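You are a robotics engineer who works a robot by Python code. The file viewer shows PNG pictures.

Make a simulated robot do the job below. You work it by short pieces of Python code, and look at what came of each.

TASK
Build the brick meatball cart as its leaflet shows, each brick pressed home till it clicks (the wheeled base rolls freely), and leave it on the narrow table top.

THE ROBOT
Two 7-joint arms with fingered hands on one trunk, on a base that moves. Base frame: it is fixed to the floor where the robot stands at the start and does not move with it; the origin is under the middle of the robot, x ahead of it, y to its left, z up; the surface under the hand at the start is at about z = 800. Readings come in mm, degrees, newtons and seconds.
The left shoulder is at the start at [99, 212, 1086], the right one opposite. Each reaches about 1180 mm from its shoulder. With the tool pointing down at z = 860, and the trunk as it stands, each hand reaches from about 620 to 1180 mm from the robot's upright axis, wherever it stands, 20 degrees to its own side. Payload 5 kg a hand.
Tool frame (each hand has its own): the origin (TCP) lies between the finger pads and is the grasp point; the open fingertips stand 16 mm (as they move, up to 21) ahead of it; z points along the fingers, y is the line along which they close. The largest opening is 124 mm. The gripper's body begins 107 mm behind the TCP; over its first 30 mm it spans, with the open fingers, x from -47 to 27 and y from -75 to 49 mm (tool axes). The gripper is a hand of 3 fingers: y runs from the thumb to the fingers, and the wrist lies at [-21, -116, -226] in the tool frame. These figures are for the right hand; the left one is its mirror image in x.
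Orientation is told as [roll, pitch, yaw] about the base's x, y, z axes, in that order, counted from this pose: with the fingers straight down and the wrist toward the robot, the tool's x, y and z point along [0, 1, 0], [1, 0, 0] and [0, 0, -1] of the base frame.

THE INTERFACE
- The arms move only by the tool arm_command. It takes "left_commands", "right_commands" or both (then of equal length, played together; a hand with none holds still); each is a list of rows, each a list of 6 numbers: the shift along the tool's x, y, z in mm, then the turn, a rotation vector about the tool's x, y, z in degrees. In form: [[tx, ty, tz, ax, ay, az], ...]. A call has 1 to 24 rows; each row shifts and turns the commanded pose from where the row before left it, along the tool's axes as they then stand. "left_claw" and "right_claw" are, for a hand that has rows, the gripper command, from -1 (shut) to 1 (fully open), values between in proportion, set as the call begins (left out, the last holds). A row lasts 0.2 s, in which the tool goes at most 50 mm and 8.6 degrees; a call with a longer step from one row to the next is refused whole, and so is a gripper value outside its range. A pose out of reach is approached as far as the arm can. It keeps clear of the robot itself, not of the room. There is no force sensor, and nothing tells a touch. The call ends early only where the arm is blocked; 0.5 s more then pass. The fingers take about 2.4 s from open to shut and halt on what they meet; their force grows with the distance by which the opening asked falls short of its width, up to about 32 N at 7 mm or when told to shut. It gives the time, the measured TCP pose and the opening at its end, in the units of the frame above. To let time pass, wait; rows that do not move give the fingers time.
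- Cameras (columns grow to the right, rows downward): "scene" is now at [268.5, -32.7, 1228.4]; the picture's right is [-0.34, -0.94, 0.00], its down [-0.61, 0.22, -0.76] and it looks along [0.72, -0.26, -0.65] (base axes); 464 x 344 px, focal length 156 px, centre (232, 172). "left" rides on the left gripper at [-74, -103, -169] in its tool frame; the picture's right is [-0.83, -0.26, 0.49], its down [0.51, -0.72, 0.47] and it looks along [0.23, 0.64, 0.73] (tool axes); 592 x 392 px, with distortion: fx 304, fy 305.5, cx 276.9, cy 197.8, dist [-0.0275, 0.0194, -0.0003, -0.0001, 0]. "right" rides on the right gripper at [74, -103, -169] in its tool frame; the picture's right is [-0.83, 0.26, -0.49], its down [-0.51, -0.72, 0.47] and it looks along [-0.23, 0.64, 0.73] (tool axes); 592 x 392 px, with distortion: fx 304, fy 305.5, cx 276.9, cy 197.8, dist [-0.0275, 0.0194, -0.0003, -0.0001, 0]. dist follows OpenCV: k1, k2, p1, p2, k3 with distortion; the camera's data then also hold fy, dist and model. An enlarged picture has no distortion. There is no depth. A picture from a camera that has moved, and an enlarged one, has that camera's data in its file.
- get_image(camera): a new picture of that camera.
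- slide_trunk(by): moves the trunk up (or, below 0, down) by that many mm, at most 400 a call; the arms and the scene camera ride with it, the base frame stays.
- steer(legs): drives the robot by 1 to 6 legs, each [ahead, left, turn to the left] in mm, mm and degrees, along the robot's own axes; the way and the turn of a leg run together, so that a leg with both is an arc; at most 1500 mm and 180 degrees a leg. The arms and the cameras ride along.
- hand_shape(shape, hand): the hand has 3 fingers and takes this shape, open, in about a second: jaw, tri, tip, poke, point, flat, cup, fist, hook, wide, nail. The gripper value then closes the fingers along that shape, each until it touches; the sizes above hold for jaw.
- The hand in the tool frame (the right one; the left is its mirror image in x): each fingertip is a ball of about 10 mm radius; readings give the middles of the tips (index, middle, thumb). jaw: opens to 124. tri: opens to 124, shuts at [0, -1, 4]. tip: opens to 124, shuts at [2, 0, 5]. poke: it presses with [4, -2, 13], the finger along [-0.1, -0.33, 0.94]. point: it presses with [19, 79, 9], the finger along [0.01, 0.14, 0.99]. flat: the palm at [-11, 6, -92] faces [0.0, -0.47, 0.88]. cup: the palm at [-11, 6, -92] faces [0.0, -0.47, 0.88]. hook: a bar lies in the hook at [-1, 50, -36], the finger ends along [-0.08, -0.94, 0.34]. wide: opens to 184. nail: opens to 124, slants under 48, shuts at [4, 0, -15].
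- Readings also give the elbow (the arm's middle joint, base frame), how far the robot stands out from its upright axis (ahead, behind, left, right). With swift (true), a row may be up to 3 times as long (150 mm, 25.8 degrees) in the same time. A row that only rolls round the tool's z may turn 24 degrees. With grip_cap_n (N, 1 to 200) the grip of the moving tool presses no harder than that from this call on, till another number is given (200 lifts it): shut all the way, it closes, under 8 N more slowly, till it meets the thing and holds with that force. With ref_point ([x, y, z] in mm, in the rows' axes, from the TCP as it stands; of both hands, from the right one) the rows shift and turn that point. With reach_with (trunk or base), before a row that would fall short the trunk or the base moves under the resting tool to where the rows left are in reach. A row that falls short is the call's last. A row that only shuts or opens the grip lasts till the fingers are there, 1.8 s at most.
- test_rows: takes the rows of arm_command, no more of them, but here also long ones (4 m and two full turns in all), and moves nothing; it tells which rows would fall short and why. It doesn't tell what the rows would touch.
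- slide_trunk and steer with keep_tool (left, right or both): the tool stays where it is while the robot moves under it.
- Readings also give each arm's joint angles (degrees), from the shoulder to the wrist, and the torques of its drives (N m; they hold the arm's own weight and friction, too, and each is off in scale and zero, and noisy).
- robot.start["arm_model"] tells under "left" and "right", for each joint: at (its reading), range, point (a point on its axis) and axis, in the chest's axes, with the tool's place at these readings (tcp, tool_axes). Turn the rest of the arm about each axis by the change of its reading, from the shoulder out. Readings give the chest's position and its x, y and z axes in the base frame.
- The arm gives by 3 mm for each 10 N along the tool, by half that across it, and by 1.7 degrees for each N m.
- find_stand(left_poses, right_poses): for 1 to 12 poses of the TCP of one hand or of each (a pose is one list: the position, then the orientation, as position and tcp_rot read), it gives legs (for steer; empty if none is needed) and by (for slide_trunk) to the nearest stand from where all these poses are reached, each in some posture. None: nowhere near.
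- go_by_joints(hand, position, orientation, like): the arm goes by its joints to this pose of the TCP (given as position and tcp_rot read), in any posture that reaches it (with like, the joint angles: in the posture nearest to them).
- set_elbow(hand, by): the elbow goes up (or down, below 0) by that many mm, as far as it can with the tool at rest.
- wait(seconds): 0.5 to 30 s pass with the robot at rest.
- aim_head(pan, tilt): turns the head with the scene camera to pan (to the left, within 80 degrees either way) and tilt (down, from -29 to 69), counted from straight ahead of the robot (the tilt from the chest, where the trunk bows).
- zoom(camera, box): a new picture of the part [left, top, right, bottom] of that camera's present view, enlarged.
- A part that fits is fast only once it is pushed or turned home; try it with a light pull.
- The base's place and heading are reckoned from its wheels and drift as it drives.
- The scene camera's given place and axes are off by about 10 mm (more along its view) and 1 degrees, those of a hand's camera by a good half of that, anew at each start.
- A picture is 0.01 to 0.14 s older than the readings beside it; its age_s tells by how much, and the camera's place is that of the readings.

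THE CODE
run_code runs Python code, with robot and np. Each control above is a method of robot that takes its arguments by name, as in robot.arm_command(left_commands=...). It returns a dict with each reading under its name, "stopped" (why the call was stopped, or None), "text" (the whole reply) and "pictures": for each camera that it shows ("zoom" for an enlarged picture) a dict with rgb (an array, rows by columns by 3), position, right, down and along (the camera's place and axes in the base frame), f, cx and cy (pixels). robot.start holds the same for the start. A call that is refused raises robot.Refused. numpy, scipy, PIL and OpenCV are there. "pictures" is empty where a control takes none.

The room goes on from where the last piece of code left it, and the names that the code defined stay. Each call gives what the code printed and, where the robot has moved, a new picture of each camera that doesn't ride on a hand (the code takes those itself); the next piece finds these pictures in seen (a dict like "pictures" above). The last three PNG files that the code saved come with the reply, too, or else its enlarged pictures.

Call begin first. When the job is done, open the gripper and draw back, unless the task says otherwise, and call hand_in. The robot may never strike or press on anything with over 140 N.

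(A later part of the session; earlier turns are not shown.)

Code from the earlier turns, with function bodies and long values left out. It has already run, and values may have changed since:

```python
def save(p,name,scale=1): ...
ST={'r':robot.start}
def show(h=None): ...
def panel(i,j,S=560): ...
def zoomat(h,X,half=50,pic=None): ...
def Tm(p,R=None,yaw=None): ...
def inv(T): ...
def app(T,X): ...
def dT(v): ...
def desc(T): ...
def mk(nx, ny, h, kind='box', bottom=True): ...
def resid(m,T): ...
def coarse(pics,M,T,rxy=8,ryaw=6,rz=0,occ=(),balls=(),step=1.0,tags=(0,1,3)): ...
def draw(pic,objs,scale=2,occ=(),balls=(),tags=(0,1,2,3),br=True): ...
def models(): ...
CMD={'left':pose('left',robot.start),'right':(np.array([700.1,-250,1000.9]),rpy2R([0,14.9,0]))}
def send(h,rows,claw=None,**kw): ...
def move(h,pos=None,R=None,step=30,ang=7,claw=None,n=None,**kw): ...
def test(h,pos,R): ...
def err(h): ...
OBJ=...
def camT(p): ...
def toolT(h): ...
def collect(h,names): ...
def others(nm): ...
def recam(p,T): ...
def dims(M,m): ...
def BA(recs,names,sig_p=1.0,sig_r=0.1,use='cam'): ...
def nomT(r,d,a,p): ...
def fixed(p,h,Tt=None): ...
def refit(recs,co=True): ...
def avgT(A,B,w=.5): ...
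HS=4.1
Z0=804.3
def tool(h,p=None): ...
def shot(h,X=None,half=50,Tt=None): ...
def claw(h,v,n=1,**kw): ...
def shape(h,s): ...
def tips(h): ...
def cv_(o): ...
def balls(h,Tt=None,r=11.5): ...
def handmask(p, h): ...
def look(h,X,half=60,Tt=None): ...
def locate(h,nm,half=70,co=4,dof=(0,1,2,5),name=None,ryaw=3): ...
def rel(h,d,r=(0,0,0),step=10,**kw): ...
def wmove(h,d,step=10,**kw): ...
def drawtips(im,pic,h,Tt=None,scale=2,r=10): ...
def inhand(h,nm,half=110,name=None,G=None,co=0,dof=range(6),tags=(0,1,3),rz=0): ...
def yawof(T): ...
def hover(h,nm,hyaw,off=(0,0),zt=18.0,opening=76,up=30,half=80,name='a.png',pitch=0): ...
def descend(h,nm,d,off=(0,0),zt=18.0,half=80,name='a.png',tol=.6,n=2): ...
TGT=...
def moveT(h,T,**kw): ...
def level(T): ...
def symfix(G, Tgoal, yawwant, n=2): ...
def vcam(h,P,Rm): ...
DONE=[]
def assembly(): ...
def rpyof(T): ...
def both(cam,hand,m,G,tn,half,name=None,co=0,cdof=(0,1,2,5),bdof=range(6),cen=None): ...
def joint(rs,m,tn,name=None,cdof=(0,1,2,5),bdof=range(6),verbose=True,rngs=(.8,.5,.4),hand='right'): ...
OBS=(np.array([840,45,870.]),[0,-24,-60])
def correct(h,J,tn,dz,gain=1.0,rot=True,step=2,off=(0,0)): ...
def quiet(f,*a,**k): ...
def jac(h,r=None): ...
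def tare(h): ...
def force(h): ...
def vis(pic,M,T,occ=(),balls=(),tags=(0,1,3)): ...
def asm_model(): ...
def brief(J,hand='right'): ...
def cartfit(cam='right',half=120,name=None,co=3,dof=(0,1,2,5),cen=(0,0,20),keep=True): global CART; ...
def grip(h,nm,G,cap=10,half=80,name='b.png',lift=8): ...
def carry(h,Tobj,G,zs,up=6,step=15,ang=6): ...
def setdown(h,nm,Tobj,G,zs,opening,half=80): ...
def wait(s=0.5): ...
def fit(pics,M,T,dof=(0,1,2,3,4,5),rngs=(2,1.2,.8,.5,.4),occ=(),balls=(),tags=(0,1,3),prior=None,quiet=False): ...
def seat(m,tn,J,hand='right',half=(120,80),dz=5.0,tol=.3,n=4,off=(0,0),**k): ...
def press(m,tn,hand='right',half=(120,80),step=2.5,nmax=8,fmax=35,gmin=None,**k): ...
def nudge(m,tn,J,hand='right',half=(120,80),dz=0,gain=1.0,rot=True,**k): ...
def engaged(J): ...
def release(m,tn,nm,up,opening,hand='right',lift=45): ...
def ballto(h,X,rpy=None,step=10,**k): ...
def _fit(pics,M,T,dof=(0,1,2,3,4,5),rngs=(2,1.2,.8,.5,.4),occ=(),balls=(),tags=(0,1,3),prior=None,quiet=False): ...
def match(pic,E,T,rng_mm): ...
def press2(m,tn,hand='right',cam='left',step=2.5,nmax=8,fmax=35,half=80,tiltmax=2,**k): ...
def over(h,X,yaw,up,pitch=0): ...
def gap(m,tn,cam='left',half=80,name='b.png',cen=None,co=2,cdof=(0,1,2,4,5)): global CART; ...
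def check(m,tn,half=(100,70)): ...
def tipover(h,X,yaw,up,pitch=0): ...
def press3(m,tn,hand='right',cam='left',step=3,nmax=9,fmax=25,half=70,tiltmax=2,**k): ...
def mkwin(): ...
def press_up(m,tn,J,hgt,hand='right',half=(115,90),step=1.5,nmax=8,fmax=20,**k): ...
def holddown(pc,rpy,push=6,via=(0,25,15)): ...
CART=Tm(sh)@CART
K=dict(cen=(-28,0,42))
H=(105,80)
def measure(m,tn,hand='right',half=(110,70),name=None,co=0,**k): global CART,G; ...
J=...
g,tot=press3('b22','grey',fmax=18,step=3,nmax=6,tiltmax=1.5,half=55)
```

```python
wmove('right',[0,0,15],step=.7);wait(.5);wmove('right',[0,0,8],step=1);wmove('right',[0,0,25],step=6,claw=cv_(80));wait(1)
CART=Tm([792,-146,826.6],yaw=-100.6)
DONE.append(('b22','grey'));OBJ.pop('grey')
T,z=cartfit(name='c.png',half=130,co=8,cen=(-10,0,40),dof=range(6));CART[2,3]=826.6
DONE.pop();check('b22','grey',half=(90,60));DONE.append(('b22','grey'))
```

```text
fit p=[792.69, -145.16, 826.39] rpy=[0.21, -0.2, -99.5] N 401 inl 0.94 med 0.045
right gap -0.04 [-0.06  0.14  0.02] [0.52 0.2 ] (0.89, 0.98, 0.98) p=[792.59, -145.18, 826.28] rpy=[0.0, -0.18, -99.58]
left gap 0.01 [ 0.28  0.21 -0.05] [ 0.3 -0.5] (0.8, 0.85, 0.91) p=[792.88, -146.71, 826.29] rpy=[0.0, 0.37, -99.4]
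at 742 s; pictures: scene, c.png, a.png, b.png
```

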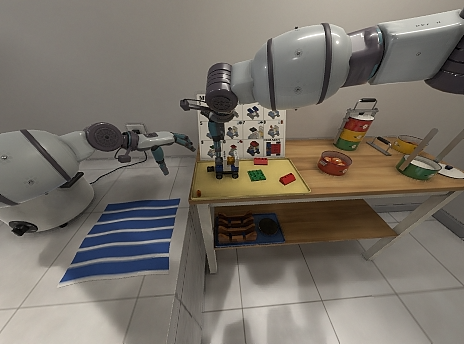

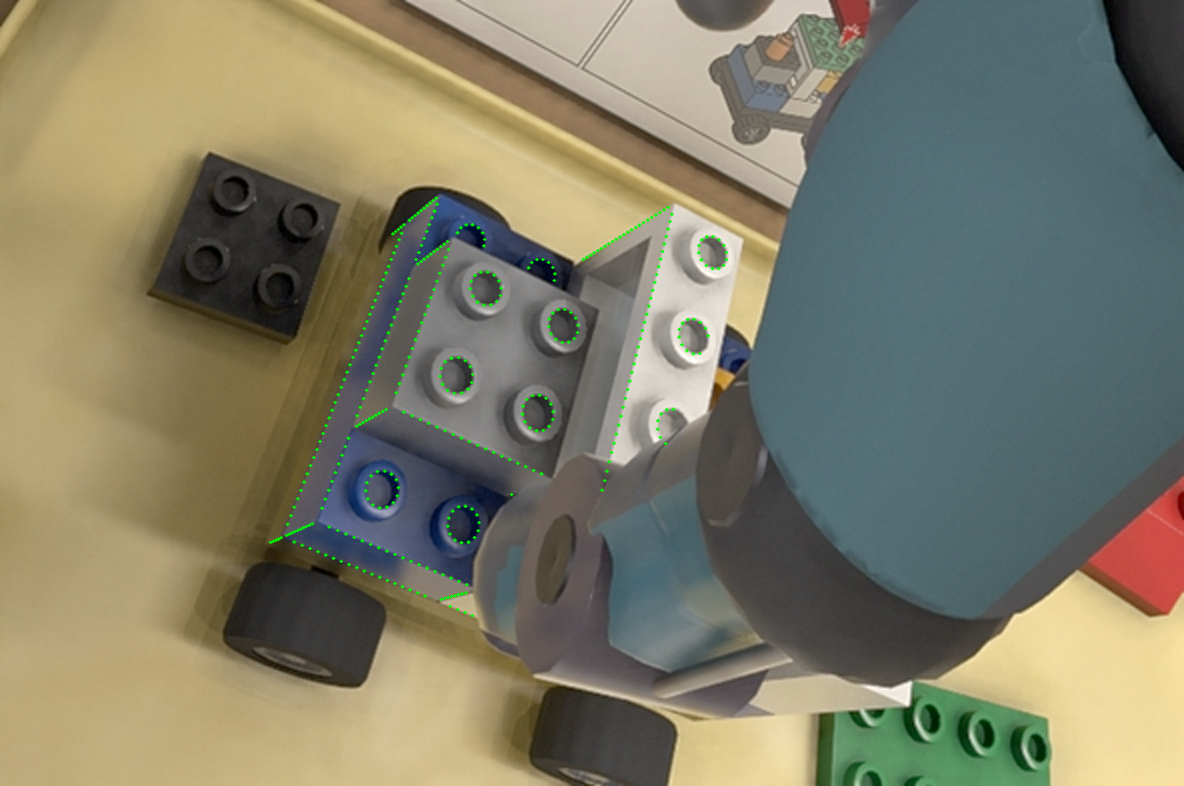

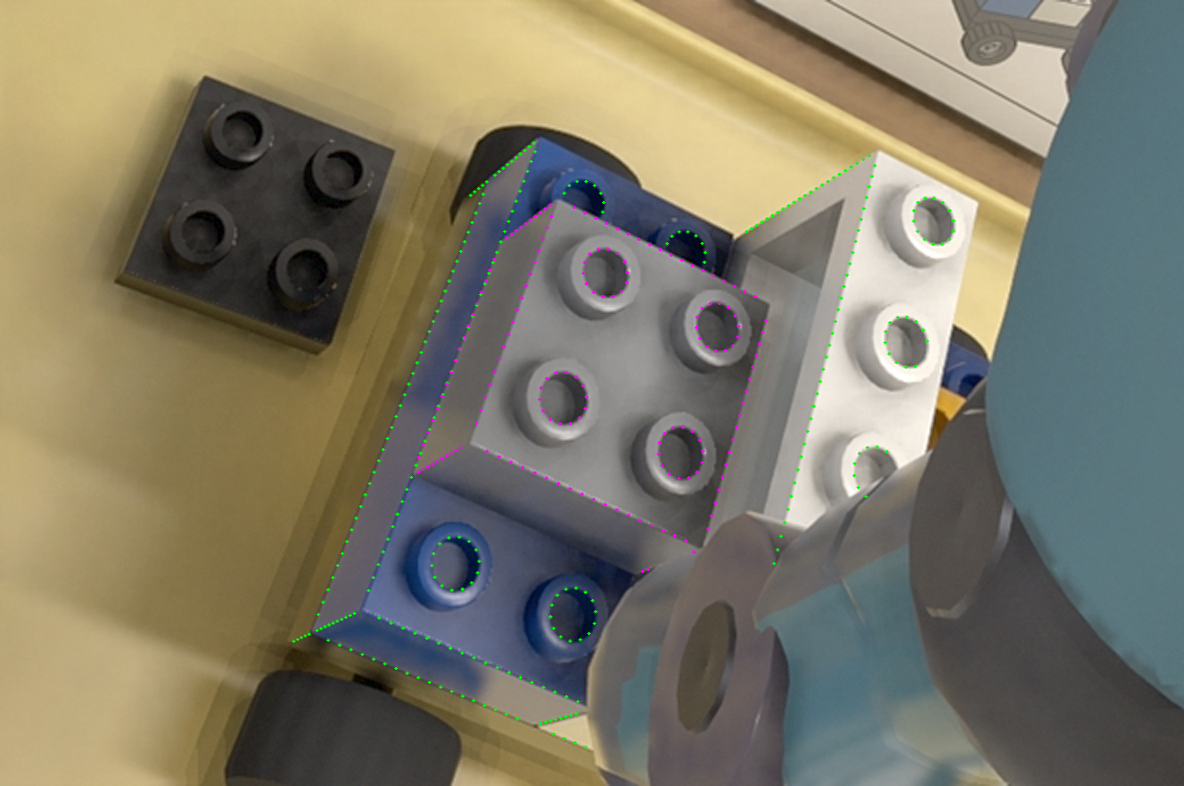

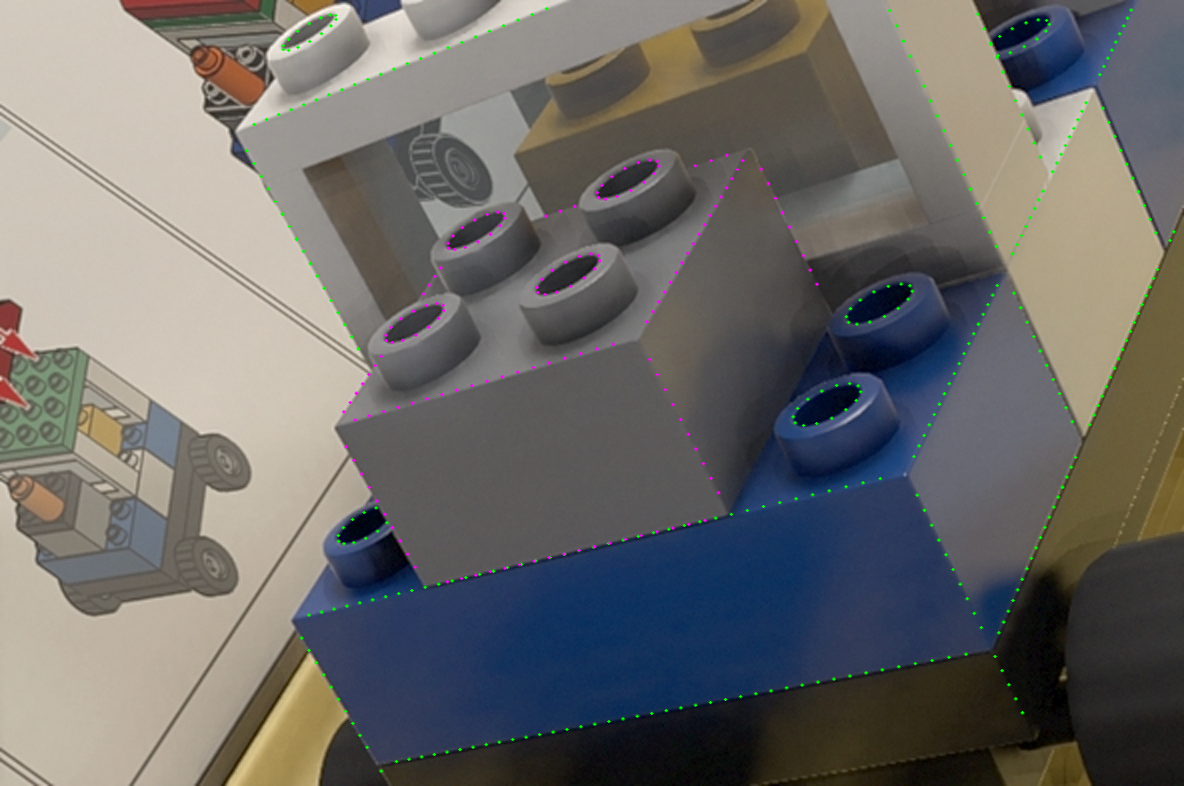

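```python
OBJ['base']=('base',CART)
T,z=locate('right','black',55);OBJ['black']=('p22',Tm([T[0,3],T[1,3],Z0],yaw=yawof(T)))
move('right',[730,-230,960],[0,0,15],step=15)
wmove('left',[-20,20,40],step=15);claw('left',-.3);wait(.5);shape('left','poke');wait(1.5);print(tips('left'))
pB=app(OBJ['black'][1],[0,0,6.4+11.6]);print(pB,test('left',pB,[0,-35,-60]))
if abs(tips('left')[2][0]+8.6)<3:
    ballto('left',pB+[-5,25,50],[0,-35,-60],step=12);ballto('left',pB+[0,0,10],step=6);wait(.6)
    e=app(tool('left'),tips('left')[0])-(pB+[0,0,4]);wmove('left',-e,step=2);wait(.5);tare('left')
    e=app(tool('left'),tips('left')[0])-pB;print(e)
    wmove('left',[-e[0]*.7,-e[1]*.7,-e[2]-4],step=1.5);wait(.5);print(app(tool('left'),tips('left')[0])-pB,force('left'));show('left')
    save(draw(look('right',pB,90),[]),'a.png')
```

```text
fit p=[828.49, -78.8, 803.5] rpy=[0.0, 0.0, -5.0] N 170 inl 0.86 med 0.054
[[ -4.9   1.2   4.2]
 [ 13.   -4.5 -56.6]
 [ -8.2  -5.3 -49.6]]
[828.49 -78.8  822.3 ] ok
[-0.56 -0.78  3.69]
[1.22 1.51 0.73] [-1.54  1.31  4.48]
left [830.2, -71.5, 824.5] [-0.1, -35.1, -60.1] open 0.2 J [109.4, 39.5, -84.4, 97.8, 84.6, -14.8, -8.4] T [39.39, 0.46, 20.08, 3.79, -0.03, 0.86, 0.32] elb [475.5, 489.8, 980.1]
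at 763 s; pictures: scene, a.png
```

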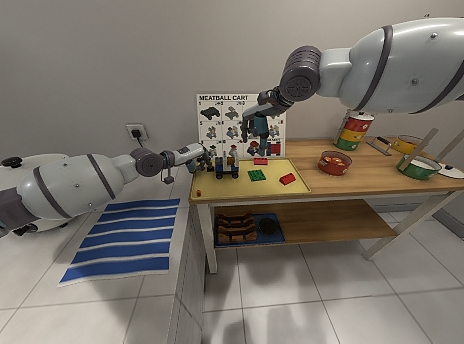

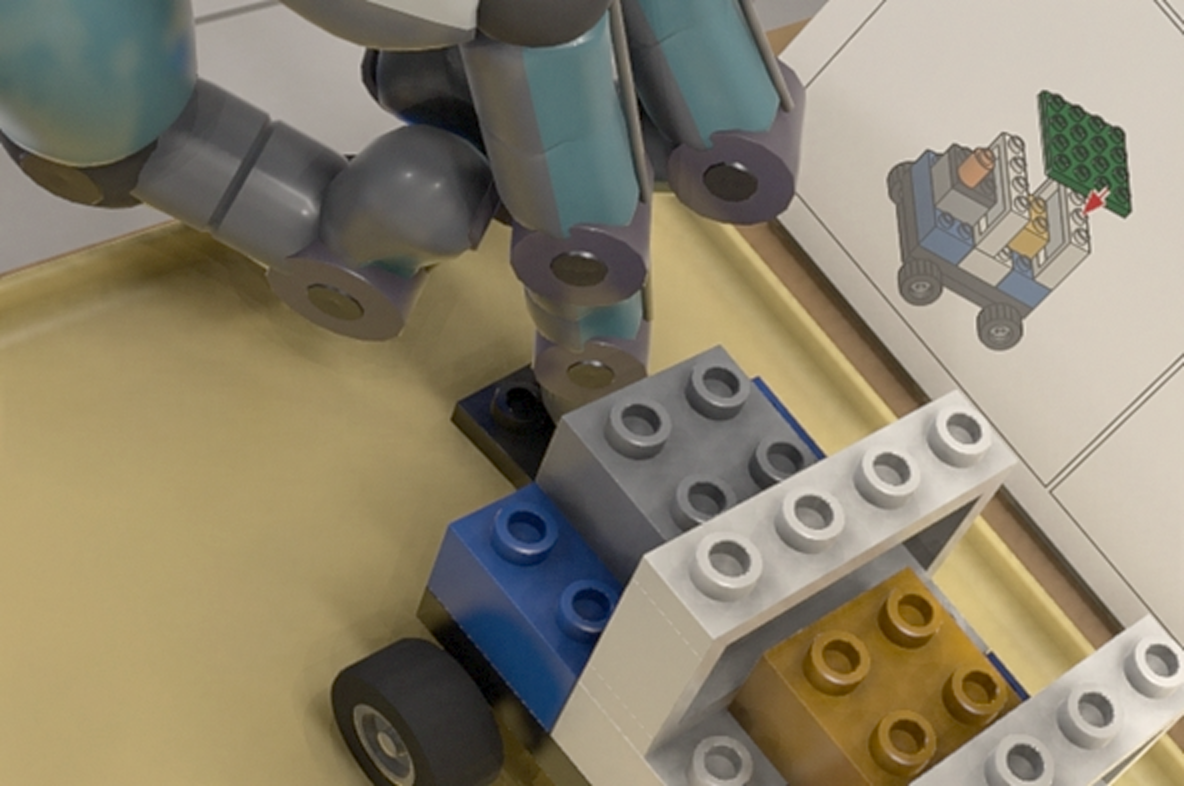

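```python
import inspect
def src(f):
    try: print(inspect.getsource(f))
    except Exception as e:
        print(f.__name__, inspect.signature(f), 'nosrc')
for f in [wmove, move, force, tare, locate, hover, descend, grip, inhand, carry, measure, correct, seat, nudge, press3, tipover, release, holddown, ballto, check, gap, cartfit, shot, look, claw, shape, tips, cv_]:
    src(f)
show()
print(force('left'))
```

```text
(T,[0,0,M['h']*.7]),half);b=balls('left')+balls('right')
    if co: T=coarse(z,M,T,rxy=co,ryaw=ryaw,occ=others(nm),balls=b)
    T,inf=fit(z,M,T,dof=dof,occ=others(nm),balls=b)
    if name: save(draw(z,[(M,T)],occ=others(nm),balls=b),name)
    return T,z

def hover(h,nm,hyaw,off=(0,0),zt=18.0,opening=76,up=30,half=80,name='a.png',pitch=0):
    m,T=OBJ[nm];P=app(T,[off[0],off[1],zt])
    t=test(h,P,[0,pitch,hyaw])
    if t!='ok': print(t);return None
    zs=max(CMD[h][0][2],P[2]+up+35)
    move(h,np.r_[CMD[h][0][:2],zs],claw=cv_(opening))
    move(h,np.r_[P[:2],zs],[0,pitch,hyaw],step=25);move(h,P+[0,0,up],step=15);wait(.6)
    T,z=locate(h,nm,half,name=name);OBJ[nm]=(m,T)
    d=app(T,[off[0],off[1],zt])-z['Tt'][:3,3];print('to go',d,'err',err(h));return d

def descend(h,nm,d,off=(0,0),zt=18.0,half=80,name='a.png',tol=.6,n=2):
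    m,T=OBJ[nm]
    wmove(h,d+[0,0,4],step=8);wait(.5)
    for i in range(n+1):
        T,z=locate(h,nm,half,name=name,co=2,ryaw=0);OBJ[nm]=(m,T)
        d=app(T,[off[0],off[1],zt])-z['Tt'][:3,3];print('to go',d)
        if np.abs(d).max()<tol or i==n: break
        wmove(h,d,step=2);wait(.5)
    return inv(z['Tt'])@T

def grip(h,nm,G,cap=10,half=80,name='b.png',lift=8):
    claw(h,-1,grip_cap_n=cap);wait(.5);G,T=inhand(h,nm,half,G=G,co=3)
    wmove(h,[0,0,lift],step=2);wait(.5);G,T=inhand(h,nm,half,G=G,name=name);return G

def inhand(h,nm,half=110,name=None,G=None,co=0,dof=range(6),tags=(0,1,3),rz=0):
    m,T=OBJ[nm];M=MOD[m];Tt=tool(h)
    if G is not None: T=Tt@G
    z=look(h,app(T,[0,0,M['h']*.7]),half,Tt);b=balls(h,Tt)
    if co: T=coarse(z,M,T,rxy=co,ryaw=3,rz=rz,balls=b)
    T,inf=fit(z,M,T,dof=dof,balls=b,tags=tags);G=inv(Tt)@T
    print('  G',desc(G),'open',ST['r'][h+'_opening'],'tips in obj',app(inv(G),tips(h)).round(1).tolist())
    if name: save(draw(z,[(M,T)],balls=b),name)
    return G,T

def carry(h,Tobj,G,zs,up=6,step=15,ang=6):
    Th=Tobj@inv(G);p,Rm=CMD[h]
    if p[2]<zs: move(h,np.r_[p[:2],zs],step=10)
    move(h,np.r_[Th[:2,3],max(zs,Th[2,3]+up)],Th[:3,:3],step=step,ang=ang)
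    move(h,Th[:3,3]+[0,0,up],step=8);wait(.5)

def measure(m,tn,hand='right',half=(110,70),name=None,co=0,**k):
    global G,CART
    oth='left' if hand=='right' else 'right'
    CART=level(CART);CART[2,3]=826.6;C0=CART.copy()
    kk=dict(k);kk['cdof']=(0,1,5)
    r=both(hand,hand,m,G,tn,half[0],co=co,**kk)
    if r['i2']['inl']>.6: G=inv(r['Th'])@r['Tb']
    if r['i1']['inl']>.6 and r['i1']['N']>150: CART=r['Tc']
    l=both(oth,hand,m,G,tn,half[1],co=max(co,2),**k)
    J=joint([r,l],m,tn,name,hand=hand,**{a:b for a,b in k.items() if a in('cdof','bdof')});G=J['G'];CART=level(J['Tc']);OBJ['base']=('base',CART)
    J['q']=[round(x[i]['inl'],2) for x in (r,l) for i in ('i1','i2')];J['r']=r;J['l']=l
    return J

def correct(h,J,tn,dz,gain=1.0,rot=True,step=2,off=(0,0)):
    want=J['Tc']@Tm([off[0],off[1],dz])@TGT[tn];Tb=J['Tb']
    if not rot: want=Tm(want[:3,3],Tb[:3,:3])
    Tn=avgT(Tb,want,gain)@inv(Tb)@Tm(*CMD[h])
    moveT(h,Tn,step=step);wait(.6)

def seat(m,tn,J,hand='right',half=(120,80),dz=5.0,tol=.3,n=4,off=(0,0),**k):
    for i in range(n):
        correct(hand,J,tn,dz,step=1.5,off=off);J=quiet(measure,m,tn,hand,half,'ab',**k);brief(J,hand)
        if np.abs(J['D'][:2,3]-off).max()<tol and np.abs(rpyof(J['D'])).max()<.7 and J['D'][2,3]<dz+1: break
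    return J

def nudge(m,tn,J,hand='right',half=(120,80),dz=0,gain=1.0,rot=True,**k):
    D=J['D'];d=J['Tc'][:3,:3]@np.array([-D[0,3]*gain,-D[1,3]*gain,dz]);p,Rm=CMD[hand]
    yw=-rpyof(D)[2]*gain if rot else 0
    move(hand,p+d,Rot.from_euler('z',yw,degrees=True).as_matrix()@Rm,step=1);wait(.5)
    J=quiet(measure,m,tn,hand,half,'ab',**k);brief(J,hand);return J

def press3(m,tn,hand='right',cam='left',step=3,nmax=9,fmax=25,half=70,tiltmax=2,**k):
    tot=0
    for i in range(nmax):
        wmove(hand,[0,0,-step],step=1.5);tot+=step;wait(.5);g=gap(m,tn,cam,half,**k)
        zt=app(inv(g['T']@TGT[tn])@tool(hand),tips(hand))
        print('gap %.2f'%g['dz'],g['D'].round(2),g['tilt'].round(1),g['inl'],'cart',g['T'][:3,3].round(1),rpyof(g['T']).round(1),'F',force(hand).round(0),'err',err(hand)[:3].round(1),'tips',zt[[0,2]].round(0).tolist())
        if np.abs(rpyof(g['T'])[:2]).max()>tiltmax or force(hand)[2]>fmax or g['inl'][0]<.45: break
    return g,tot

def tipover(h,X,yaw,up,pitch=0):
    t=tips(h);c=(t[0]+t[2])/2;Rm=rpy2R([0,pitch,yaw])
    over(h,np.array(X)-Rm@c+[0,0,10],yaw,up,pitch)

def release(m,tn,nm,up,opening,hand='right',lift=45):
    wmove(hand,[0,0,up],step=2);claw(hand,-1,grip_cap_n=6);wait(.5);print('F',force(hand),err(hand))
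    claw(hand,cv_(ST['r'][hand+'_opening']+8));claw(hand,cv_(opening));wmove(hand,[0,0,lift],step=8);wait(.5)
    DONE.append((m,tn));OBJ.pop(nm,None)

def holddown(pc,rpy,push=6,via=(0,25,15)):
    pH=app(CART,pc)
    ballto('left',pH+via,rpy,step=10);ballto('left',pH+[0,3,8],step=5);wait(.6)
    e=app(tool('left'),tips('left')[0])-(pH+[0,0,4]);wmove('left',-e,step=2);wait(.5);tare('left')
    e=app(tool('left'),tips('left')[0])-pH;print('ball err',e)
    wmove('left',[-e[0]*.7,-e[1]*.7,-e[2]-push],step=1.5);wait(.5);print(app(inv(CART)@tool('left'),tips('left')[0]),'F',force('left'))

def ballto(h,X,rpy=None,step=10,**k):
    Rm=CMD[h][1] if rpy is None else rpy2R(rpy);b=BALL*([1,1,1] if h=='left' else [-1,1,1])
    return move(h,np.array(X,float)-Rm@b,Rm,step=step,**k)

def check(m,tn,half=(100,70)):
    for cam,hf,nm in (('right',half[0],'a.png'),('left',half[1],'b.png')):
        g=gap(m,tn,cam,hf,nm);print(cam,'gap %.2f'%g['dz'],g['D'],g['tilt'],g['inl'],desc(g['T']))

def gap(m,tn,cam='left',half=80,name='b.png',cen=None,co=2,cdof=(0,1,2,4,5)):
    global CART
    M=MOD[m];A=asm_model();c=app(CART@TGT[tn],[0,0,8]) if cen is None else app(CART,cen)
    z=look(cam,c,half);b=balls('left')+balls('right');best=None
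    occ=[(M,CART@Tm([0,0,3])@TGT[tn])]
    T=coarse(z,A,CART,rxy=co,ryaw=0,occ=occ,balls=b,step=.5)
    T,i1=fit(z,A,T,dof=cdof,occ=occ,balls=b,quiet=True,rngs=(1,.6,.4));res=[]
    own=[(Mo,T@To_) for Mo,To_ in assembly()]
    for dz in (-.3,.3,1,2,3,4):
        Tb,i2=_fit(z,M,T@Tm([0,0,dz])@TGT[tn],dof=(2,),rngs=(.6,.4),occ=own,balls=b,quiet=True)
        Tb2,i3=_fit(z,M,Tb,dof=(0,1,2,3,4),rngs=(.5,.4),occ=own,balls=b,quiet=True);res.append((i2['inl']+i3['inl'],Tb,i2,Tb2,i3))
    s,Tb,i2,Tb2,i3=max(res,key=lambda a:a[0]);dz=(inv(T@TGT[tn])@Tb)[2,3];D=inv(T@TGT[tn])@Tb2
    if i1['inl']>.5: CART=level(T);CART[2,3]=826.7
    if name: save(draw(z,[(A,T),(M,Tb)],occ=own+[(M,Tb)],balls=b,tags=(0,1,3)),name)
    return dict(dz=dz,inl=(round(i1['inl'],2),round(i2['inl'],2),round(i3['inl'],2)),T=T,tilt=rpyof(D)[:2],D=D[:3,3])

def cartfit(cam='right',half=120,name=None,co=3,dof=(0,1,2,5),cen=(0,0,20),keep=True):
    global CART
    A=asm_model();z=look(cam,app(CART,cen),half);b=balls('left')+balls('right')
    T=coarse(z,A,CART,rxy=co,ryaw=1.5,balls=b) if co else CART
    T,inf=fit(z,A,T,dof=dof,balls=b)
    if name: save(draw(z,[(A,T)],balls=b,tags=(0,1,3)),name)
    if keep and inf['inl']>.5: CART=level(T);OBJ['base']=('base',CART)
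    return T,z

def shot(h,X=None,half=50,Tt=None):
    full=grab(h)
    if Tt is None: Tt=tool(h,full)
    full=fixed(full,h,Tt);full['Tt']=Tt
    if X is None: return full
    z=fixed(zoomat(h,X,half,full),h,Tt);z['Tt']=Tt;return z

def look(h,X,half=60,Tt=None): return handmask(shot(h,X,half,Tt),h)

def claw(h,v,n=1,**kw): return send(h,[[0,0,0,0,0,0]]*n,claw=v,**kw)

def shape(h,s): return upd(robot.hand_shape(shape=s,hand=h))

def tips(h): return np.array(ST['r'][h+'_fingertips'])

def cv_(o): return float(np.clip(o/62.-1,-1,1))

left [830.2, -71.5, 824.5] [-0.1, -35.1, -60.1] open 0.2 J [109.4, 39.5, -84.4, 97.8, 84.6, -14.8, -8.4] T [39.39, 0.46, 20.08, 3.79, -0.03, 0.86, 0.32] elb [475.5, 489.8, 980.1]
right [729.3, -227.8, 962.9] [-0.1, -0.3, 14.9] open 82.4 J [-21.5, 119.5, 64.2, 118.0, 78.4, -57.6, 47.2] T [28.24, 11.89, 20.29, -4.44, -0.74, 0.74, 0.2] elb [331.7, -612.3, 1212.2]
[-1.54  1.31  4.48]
at 763 s; pictures: none, as the robot has not moved
```

```python
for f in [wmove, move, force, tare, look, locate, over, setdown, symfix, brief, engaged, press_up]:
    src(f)
print(CMD['left'][0], err('left'))
print({k:(v[0],desc(v[1])) for k,v in OBJ.items()})
wmove('left',[-15,6,0],step=3);wait(.5);print(force('left'),err('left'))
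z=shot('left',[815,-72,810],70);save(z['rgb'],'a.png')
z=shot('right',[815,-72,810],90);save(z['rgb'],'b.png')
```

```text
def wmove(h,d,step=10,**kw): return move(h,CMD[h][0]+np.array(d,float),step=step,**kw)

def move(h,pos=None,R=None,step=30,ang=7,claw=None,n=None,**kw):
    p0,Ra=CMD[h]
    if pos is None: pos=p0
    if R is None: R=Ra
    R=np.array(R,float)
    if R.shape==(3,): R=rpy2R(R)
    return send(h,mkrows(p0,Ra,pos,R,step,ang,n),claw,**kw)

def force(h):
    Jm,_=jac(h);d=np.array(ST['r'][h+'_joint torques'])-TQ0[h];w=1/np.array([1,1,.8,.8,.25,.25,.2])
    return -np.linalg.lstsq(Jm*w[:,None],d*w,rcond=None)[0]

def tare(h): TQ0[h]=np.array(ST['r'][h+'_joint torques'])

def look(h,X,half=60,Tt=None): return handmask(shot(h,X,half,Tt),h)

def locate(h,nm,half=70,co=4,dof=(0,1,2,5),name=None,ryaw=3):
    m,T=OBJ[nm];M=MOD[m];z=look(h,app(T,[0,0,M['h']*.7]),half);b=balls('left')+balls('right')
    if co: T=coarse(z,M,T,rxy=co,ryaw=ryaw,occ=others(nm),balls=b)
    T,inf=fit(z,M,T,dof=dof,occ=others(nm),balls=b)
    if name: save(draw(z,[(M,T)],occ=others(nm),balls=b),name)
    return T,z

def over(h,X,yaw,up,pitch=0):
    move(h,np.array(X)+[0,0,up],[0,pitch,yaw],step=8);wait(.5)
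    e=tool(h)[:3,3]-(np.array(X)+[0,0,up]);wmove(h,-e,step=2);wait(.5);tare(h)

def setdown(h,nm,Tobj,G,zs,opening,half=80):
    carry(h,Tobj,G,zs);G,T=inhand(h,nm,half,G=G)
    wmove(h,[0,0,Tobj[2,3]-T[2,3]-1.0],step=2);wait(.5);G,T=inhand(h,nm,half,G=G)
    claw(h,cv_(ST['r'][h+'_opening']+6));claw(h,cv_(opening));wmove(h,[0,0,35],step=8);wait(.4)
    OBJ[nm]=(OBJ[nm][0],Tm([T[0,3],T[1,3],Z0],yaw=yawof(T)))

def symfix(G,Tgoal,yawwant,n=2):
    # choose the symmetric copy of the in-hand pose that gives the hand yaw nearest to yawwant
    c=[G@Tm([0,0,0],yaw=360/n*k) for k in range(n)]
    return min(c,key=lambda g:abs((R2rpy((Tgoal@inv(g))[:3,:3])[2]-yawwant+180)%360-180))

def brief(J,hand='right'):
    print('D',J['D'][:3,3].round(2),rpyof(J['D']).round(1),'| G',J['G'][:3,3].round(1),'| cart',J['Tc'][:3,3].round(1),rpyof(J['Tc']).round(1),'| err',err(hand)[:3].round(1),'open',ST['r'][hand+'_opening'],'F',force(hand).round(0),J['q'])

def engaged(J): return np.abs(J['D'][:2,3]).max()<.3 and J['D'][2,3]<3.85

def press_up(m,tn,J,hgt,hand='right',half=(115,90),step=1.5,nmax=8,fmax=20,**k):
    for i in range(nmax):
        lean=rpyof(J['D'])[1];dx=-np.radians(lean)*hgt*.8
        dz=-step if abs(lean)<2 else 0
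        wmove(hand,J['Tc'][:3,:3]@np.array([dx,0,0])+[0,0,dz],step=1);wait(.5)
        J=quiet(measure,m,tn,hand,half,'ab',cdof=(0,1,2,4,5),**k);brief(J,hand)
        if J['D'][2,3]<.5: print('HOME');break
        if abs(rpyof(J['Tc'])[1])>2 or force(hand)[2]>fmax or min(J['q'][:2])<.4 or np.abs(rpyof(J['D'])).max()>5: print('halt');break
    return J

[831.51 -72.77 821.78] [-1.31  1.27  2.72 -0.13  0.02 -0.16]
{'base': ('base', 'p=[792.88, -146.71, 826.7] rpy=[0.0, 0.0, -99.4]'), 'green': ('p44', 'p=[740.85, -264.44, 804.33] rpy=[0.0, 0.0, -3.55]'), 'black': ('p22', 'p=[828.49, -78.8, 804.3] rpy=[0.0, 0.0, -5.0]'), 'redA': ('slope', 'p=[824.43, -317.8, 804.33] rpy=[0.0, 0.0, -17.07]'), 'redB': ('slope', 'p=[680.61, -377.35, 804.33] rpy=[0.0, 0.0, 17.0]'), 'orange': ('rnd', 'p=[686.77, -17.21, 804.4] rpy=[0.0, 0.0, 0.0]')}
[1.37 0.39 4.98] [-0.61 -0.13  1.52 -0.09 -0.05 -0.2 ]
at 765 s; pictures: scene, a.png, b.png
```

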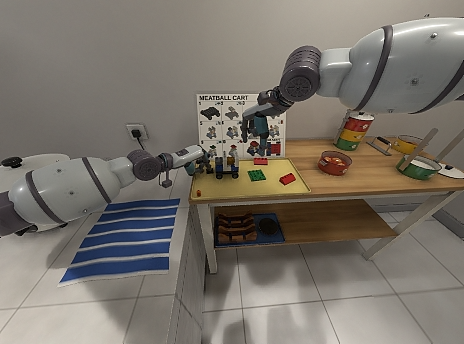

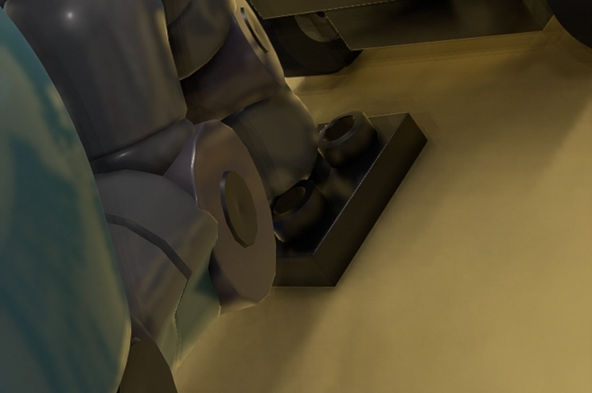

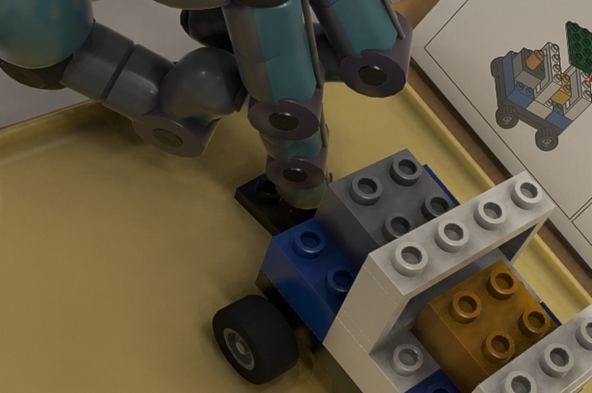

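```python
wmove('left',[-38,25,0],step=4);wait(.5);print(force('left'),err('left'))
z=shot('left',[775,-48,810],70);save(z['rgb'],'a.png')
wmove('left',[0,0,25],step=5);wait(.3)
move('left',[790,20,875],step=15);move('left',*OBS);wait(.6)
OBJ['black']=('p22',Tm([775.5,-48,Z0],yaw=-5))
T,z=locate('left','black',60,co=8,name='b.png',ryaw=12);print(desc(T));OBJ['black']=('p22',T)
```

```text
[ 2.66 -0.82  5.67] [ 0.19 -0.13  1.92 -0.09 -0.05 -0.2 ]
fit p=[776.29, -47.38, 803.15] rpy=[0.0, 0.0, -3.09] N 160 inl 0.92 med 0.056
p=[776.29, -47.38, 803.15] rpy=[0.0, 0.0, -3.09]
at 773 s; pictures: scene, a.png, b.png
```

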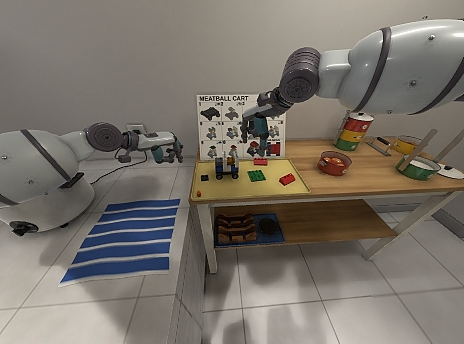

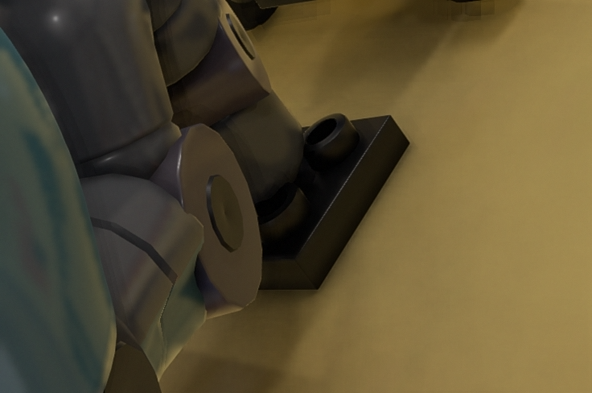

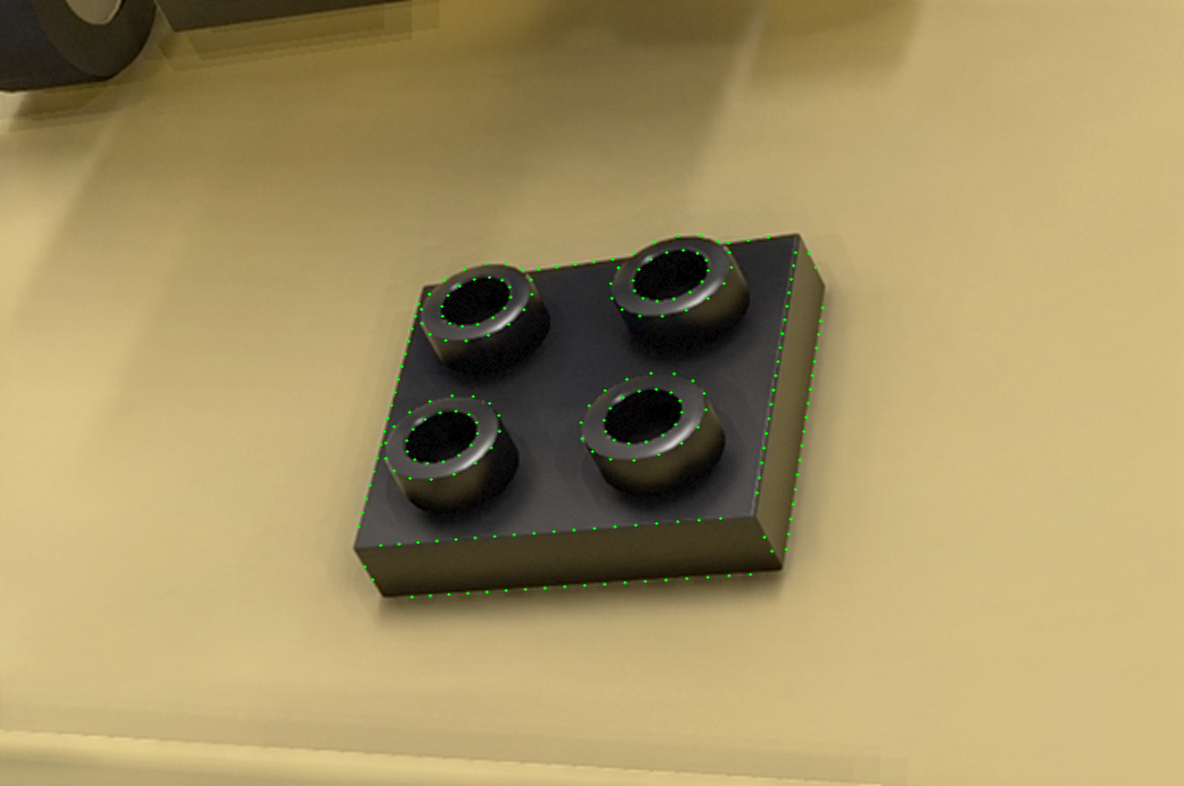

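```python
OBJ['black']=('p22',Tm([776.3,-47.0,Z0],yaw=-3.1))
move('left',np.array(OBS[0])+[-20,90,30],OBS[1],step=20)
shape('right','nail');claw('right',cv_(42));wait(.8)
print(ST['r']['right_opening'],tips('right'))
for o in (46,42,38,34,30):
    claw('right',cv_(o));wait(.8);print(o,ST['r']['right_opening'],tips('right').tolist())
claw('right',cv_(42));wait(.5)
move('right',[776,-50,930],[0,0,-3.1],step=20);move('right',[776,-50,870],step=15);wait(.6)
T,z=locate('right','black',70,name='a.png');print(desc(T),err('right'))
z=shot('left',[776,-47,830],90);save(z['rgb'],'b.png')
```

```text
42.1 [[  3.2  31.  -13.7]
 [-12.9  -4.2 -57.3]
 [  2.8 -32.2 -16. ]]
46 45.6 [[3.0, 33.0, -14.3], [-12.9, -4.2, -57.3], [3.8, -33.9, -15.5]]
42 41.6 [[3.1, 30.7, -14.3], [-12.4, -4.0, -56.2], [3.7, -32.6, -15.8]]
38 37.3 [[3.9, 28.8, -13.3], [-13.0, -4.1, -57.1], [3.3, -30.1, -16.2]]
34 33.9 [[3.9, 27.4, -14.9], [-12.9, -4.2, -55.6], [3.5, -28.0, -16.9]]
30 30.0 [[3.4, 25.2, -13.9], [-13.4, -4.3, -57.3], [3.5, -25.7, -17.0]]
fit p=[775.44, -46.45, 804.59] rpy=[0.0, 0.0, -2.99] N 170 inl 0.91 med 0.036
p=[775.44, -46.45, 804.59] rpy=[0.0, 0.0, -2.99] [-3.    3.2   3.4  -0.2   0.01  0.2 ]
at 791 s; pictures: scene, a.png, b.png
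```

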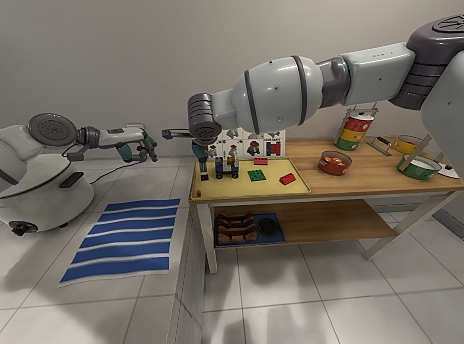

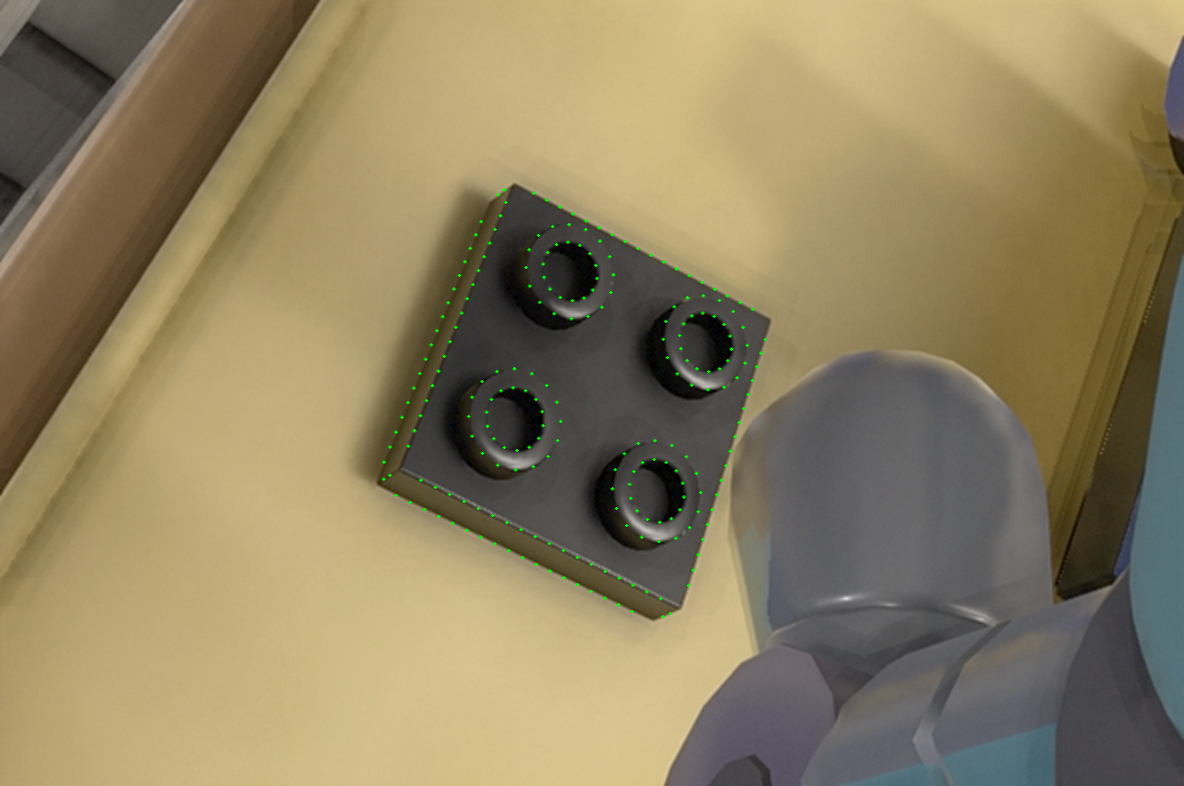

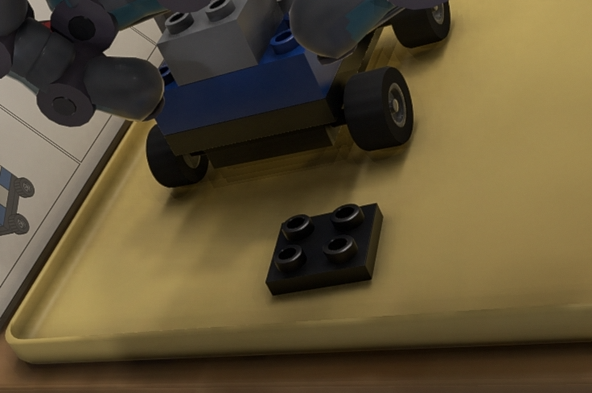

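```python
OBJ['black']=('p22',T)
def nailgo(nm,zt,half=70,name='a.png',off=(0,0),loc=True):
    m,T=OBJ[nm]
    if loc:
        T,z=locate('right',nm,half,name=name,co=2,ryaw=0);OBJ[nm]=(m,T)
    t=tips('right');c=(t[0]+t[2])/2;Tt=tool('right')
    cur=app(Tt,c);want=app(T,[off[0],off[1],zt]);return want-cur
d=nailgo('black',22,loc=False);print(d)
wmove('right',d,step=8);wait(.6)
d=nailgo('black',16);print(d);wmove('right',d,step=2);wait(.6);tare('right')
d=nailgo('black',16);print(d,err('right'))
z=shot('left',[776,-47,815],60);save(z['rgb'],'b.png')
```

```text
[  1.03  -2.22 -61.78]
fit p=[775.85, -47.58, 803.63] rpy=[0.0, 0.0, -3.1] N 137 inl 0.99 med 0.046
[ 0.91  1.48 -6.45]
fit p=[776.26, -46.09, 804.05] rpy=[0.0, 0.0, -3.06] N 108 inl 1.00 med 0.057
[-0.03 -0.75 -0.4 ] [-1.64  3.35  3.33 -0.2   0.01  0.2 ]
at 795 s; pictures: scene, a.png, b.png
```

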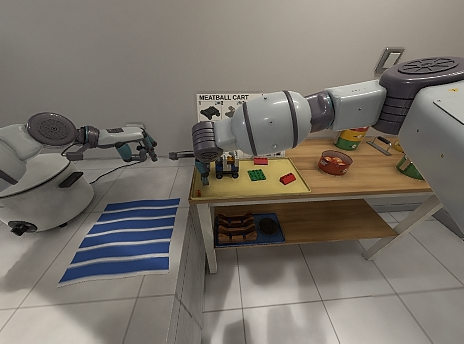

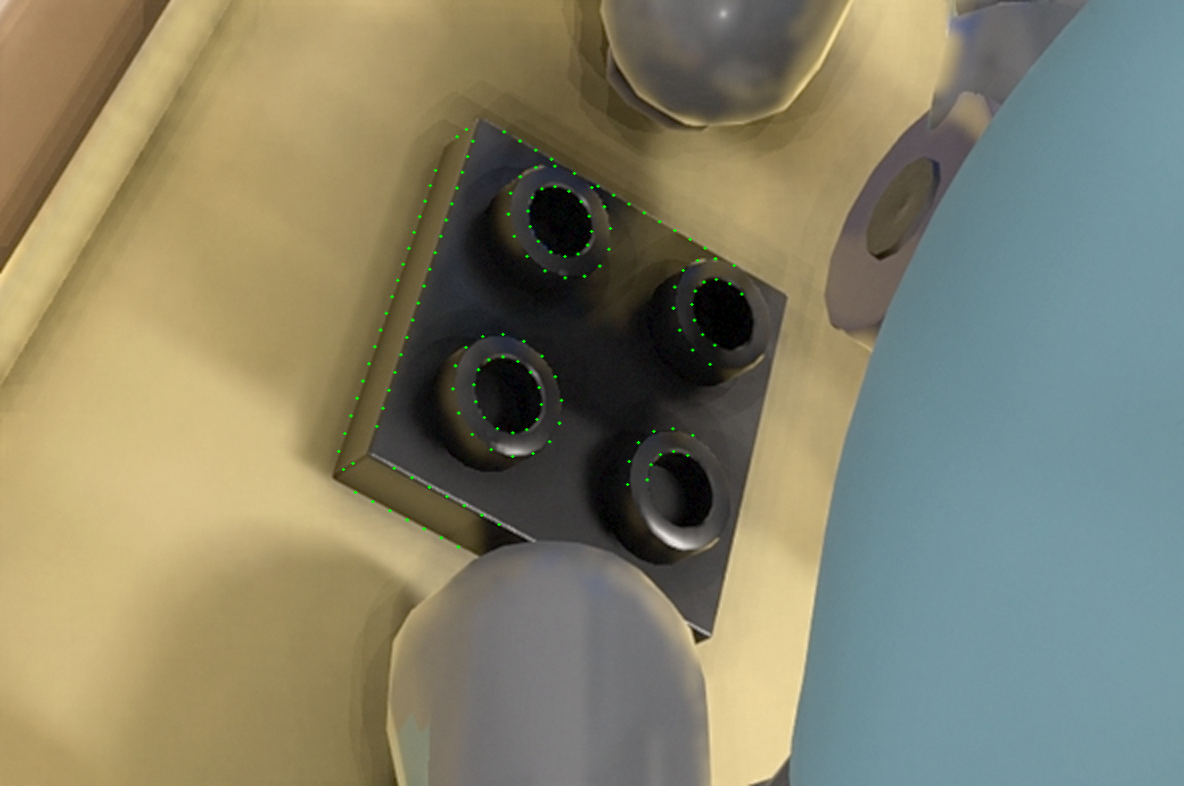

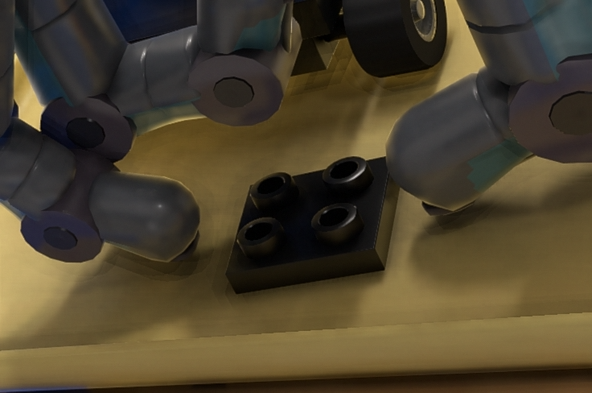

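```python
for i in range(5):
    wmove('right',[0,0,-1.5],step=1.5);wait(.5);f=force('right');t=tips('right')
    print(f.round(1),err('right')[:3].round(1),app(tool('right'),t[[0,2]]).round(1).tolist(),ST['r']['right_opening'])
    if f[2]>2.0: break
z=shot('left',[776,-47,815],50);save(z['rgb'],'b.png',2)
```

```text
[ 1.5 -0.1 -1.8] [-3.7  1.2  3. ] [[806.3, -48.2, 817.4], [744.6, -45.6, 820.2]] 40.3
[-0.3 -0.7  1.1] [-2.6  1.   2.5] [[806.6, -47.8, 814.8], [744.9, -45.3, 817.6]] 40.3
[-0.1 -0.1  1.1] [-2.7  0.4  4.1] [[806.8, -48.7, 814.8], [745.0, -46.1, 817.5]] 40.3
[-0.7 -1.3  4.7] [-3.6  1.2  2.9] [[806.1, -47.2, 814.4], [744.5, -45.6, 815.4]] 41.6
at 799 s; pictures: scene, b.png
```

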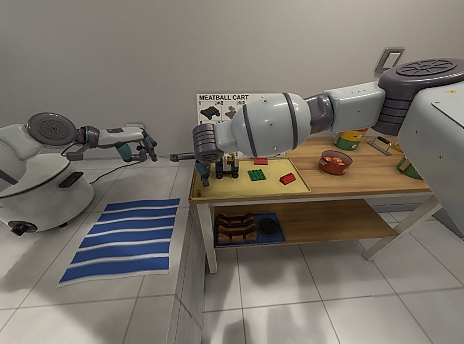

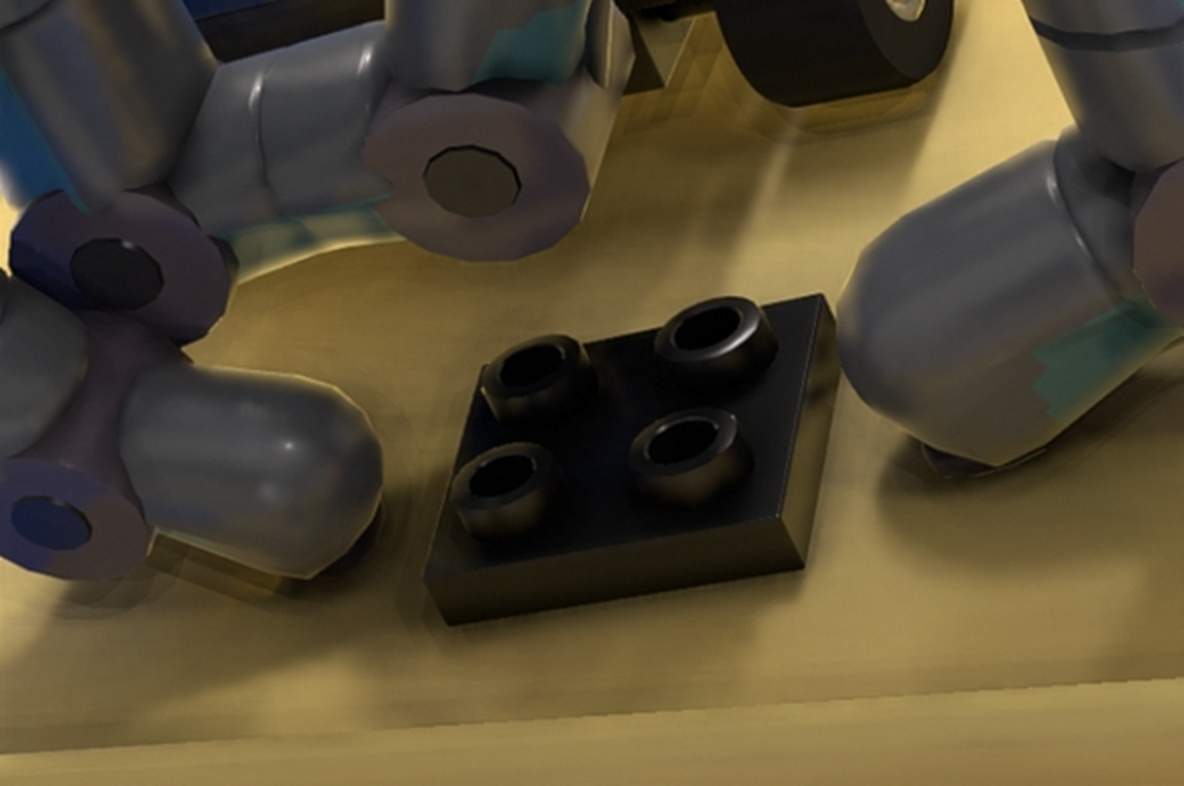

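```python
T,z=locate('right','black',70,co=2,ryaw=0);OBJ['black']=('p22',T);G=inv(z['Tt'])@T
claw('right',-1,grip_cap_n=5);wait(.5);print(ST['r']['right_opening'],force('right'),tips('right'))
z=shot('left',[776,-47,815],50);save(z['rgb'],'a.png',2)
G,T=inhand('right','black',70,G=G,co=3)
wmove('right',[0,0,10],step=5);wait(.6)
G,T=inhand('right','black',70,G=G,co=3,rz=3,name='c.png')
z=shot('left',[776,-47,820],50);save(z['rgb'],'b.png',2)
```

```text
fit p=[775.58, -46.4, 803.49] rpy=[0.0, 0.0, -3.06] N 112 inl 0.95 med 0.064
25.8 [-0.76  0.02  2.85] [[  5.1  21.3 -14.9]
 [-12.8  -5.6 -66.3]
 [  2.8 -23.7 -17.1]]
fit p=[774.51, -46.4, 804.16] rpy=[-0.39, -0.16, -2.31] N 85 inl 0.98 med 0.049
  G p=[3.41, -0.33, -4.52] rpy=[179.74, 0.1, 89.44] open 25.8 tips in obj [[21.7, 1.4, 10.4], [-5.3, -16.4, 61.7], [-23.4, -0.4, 12.6]]
fit p=[774.64, -45.41, 812.21] rpy=[-10.4, 0.7, -2.37] N 90 inl 0.93 med 0.023
  G p=[2.85, -1.05, -3.74] rpy=[169.75, -0.71, 89.48] open 25.1 tips in obj [[23.2, 0.8, 11.0], [-3.7, -26.8, 61.5], [-22.8, -2.2, 12.9]]
at 803 s; pictures: scene, a.png, c.png, b.png
```

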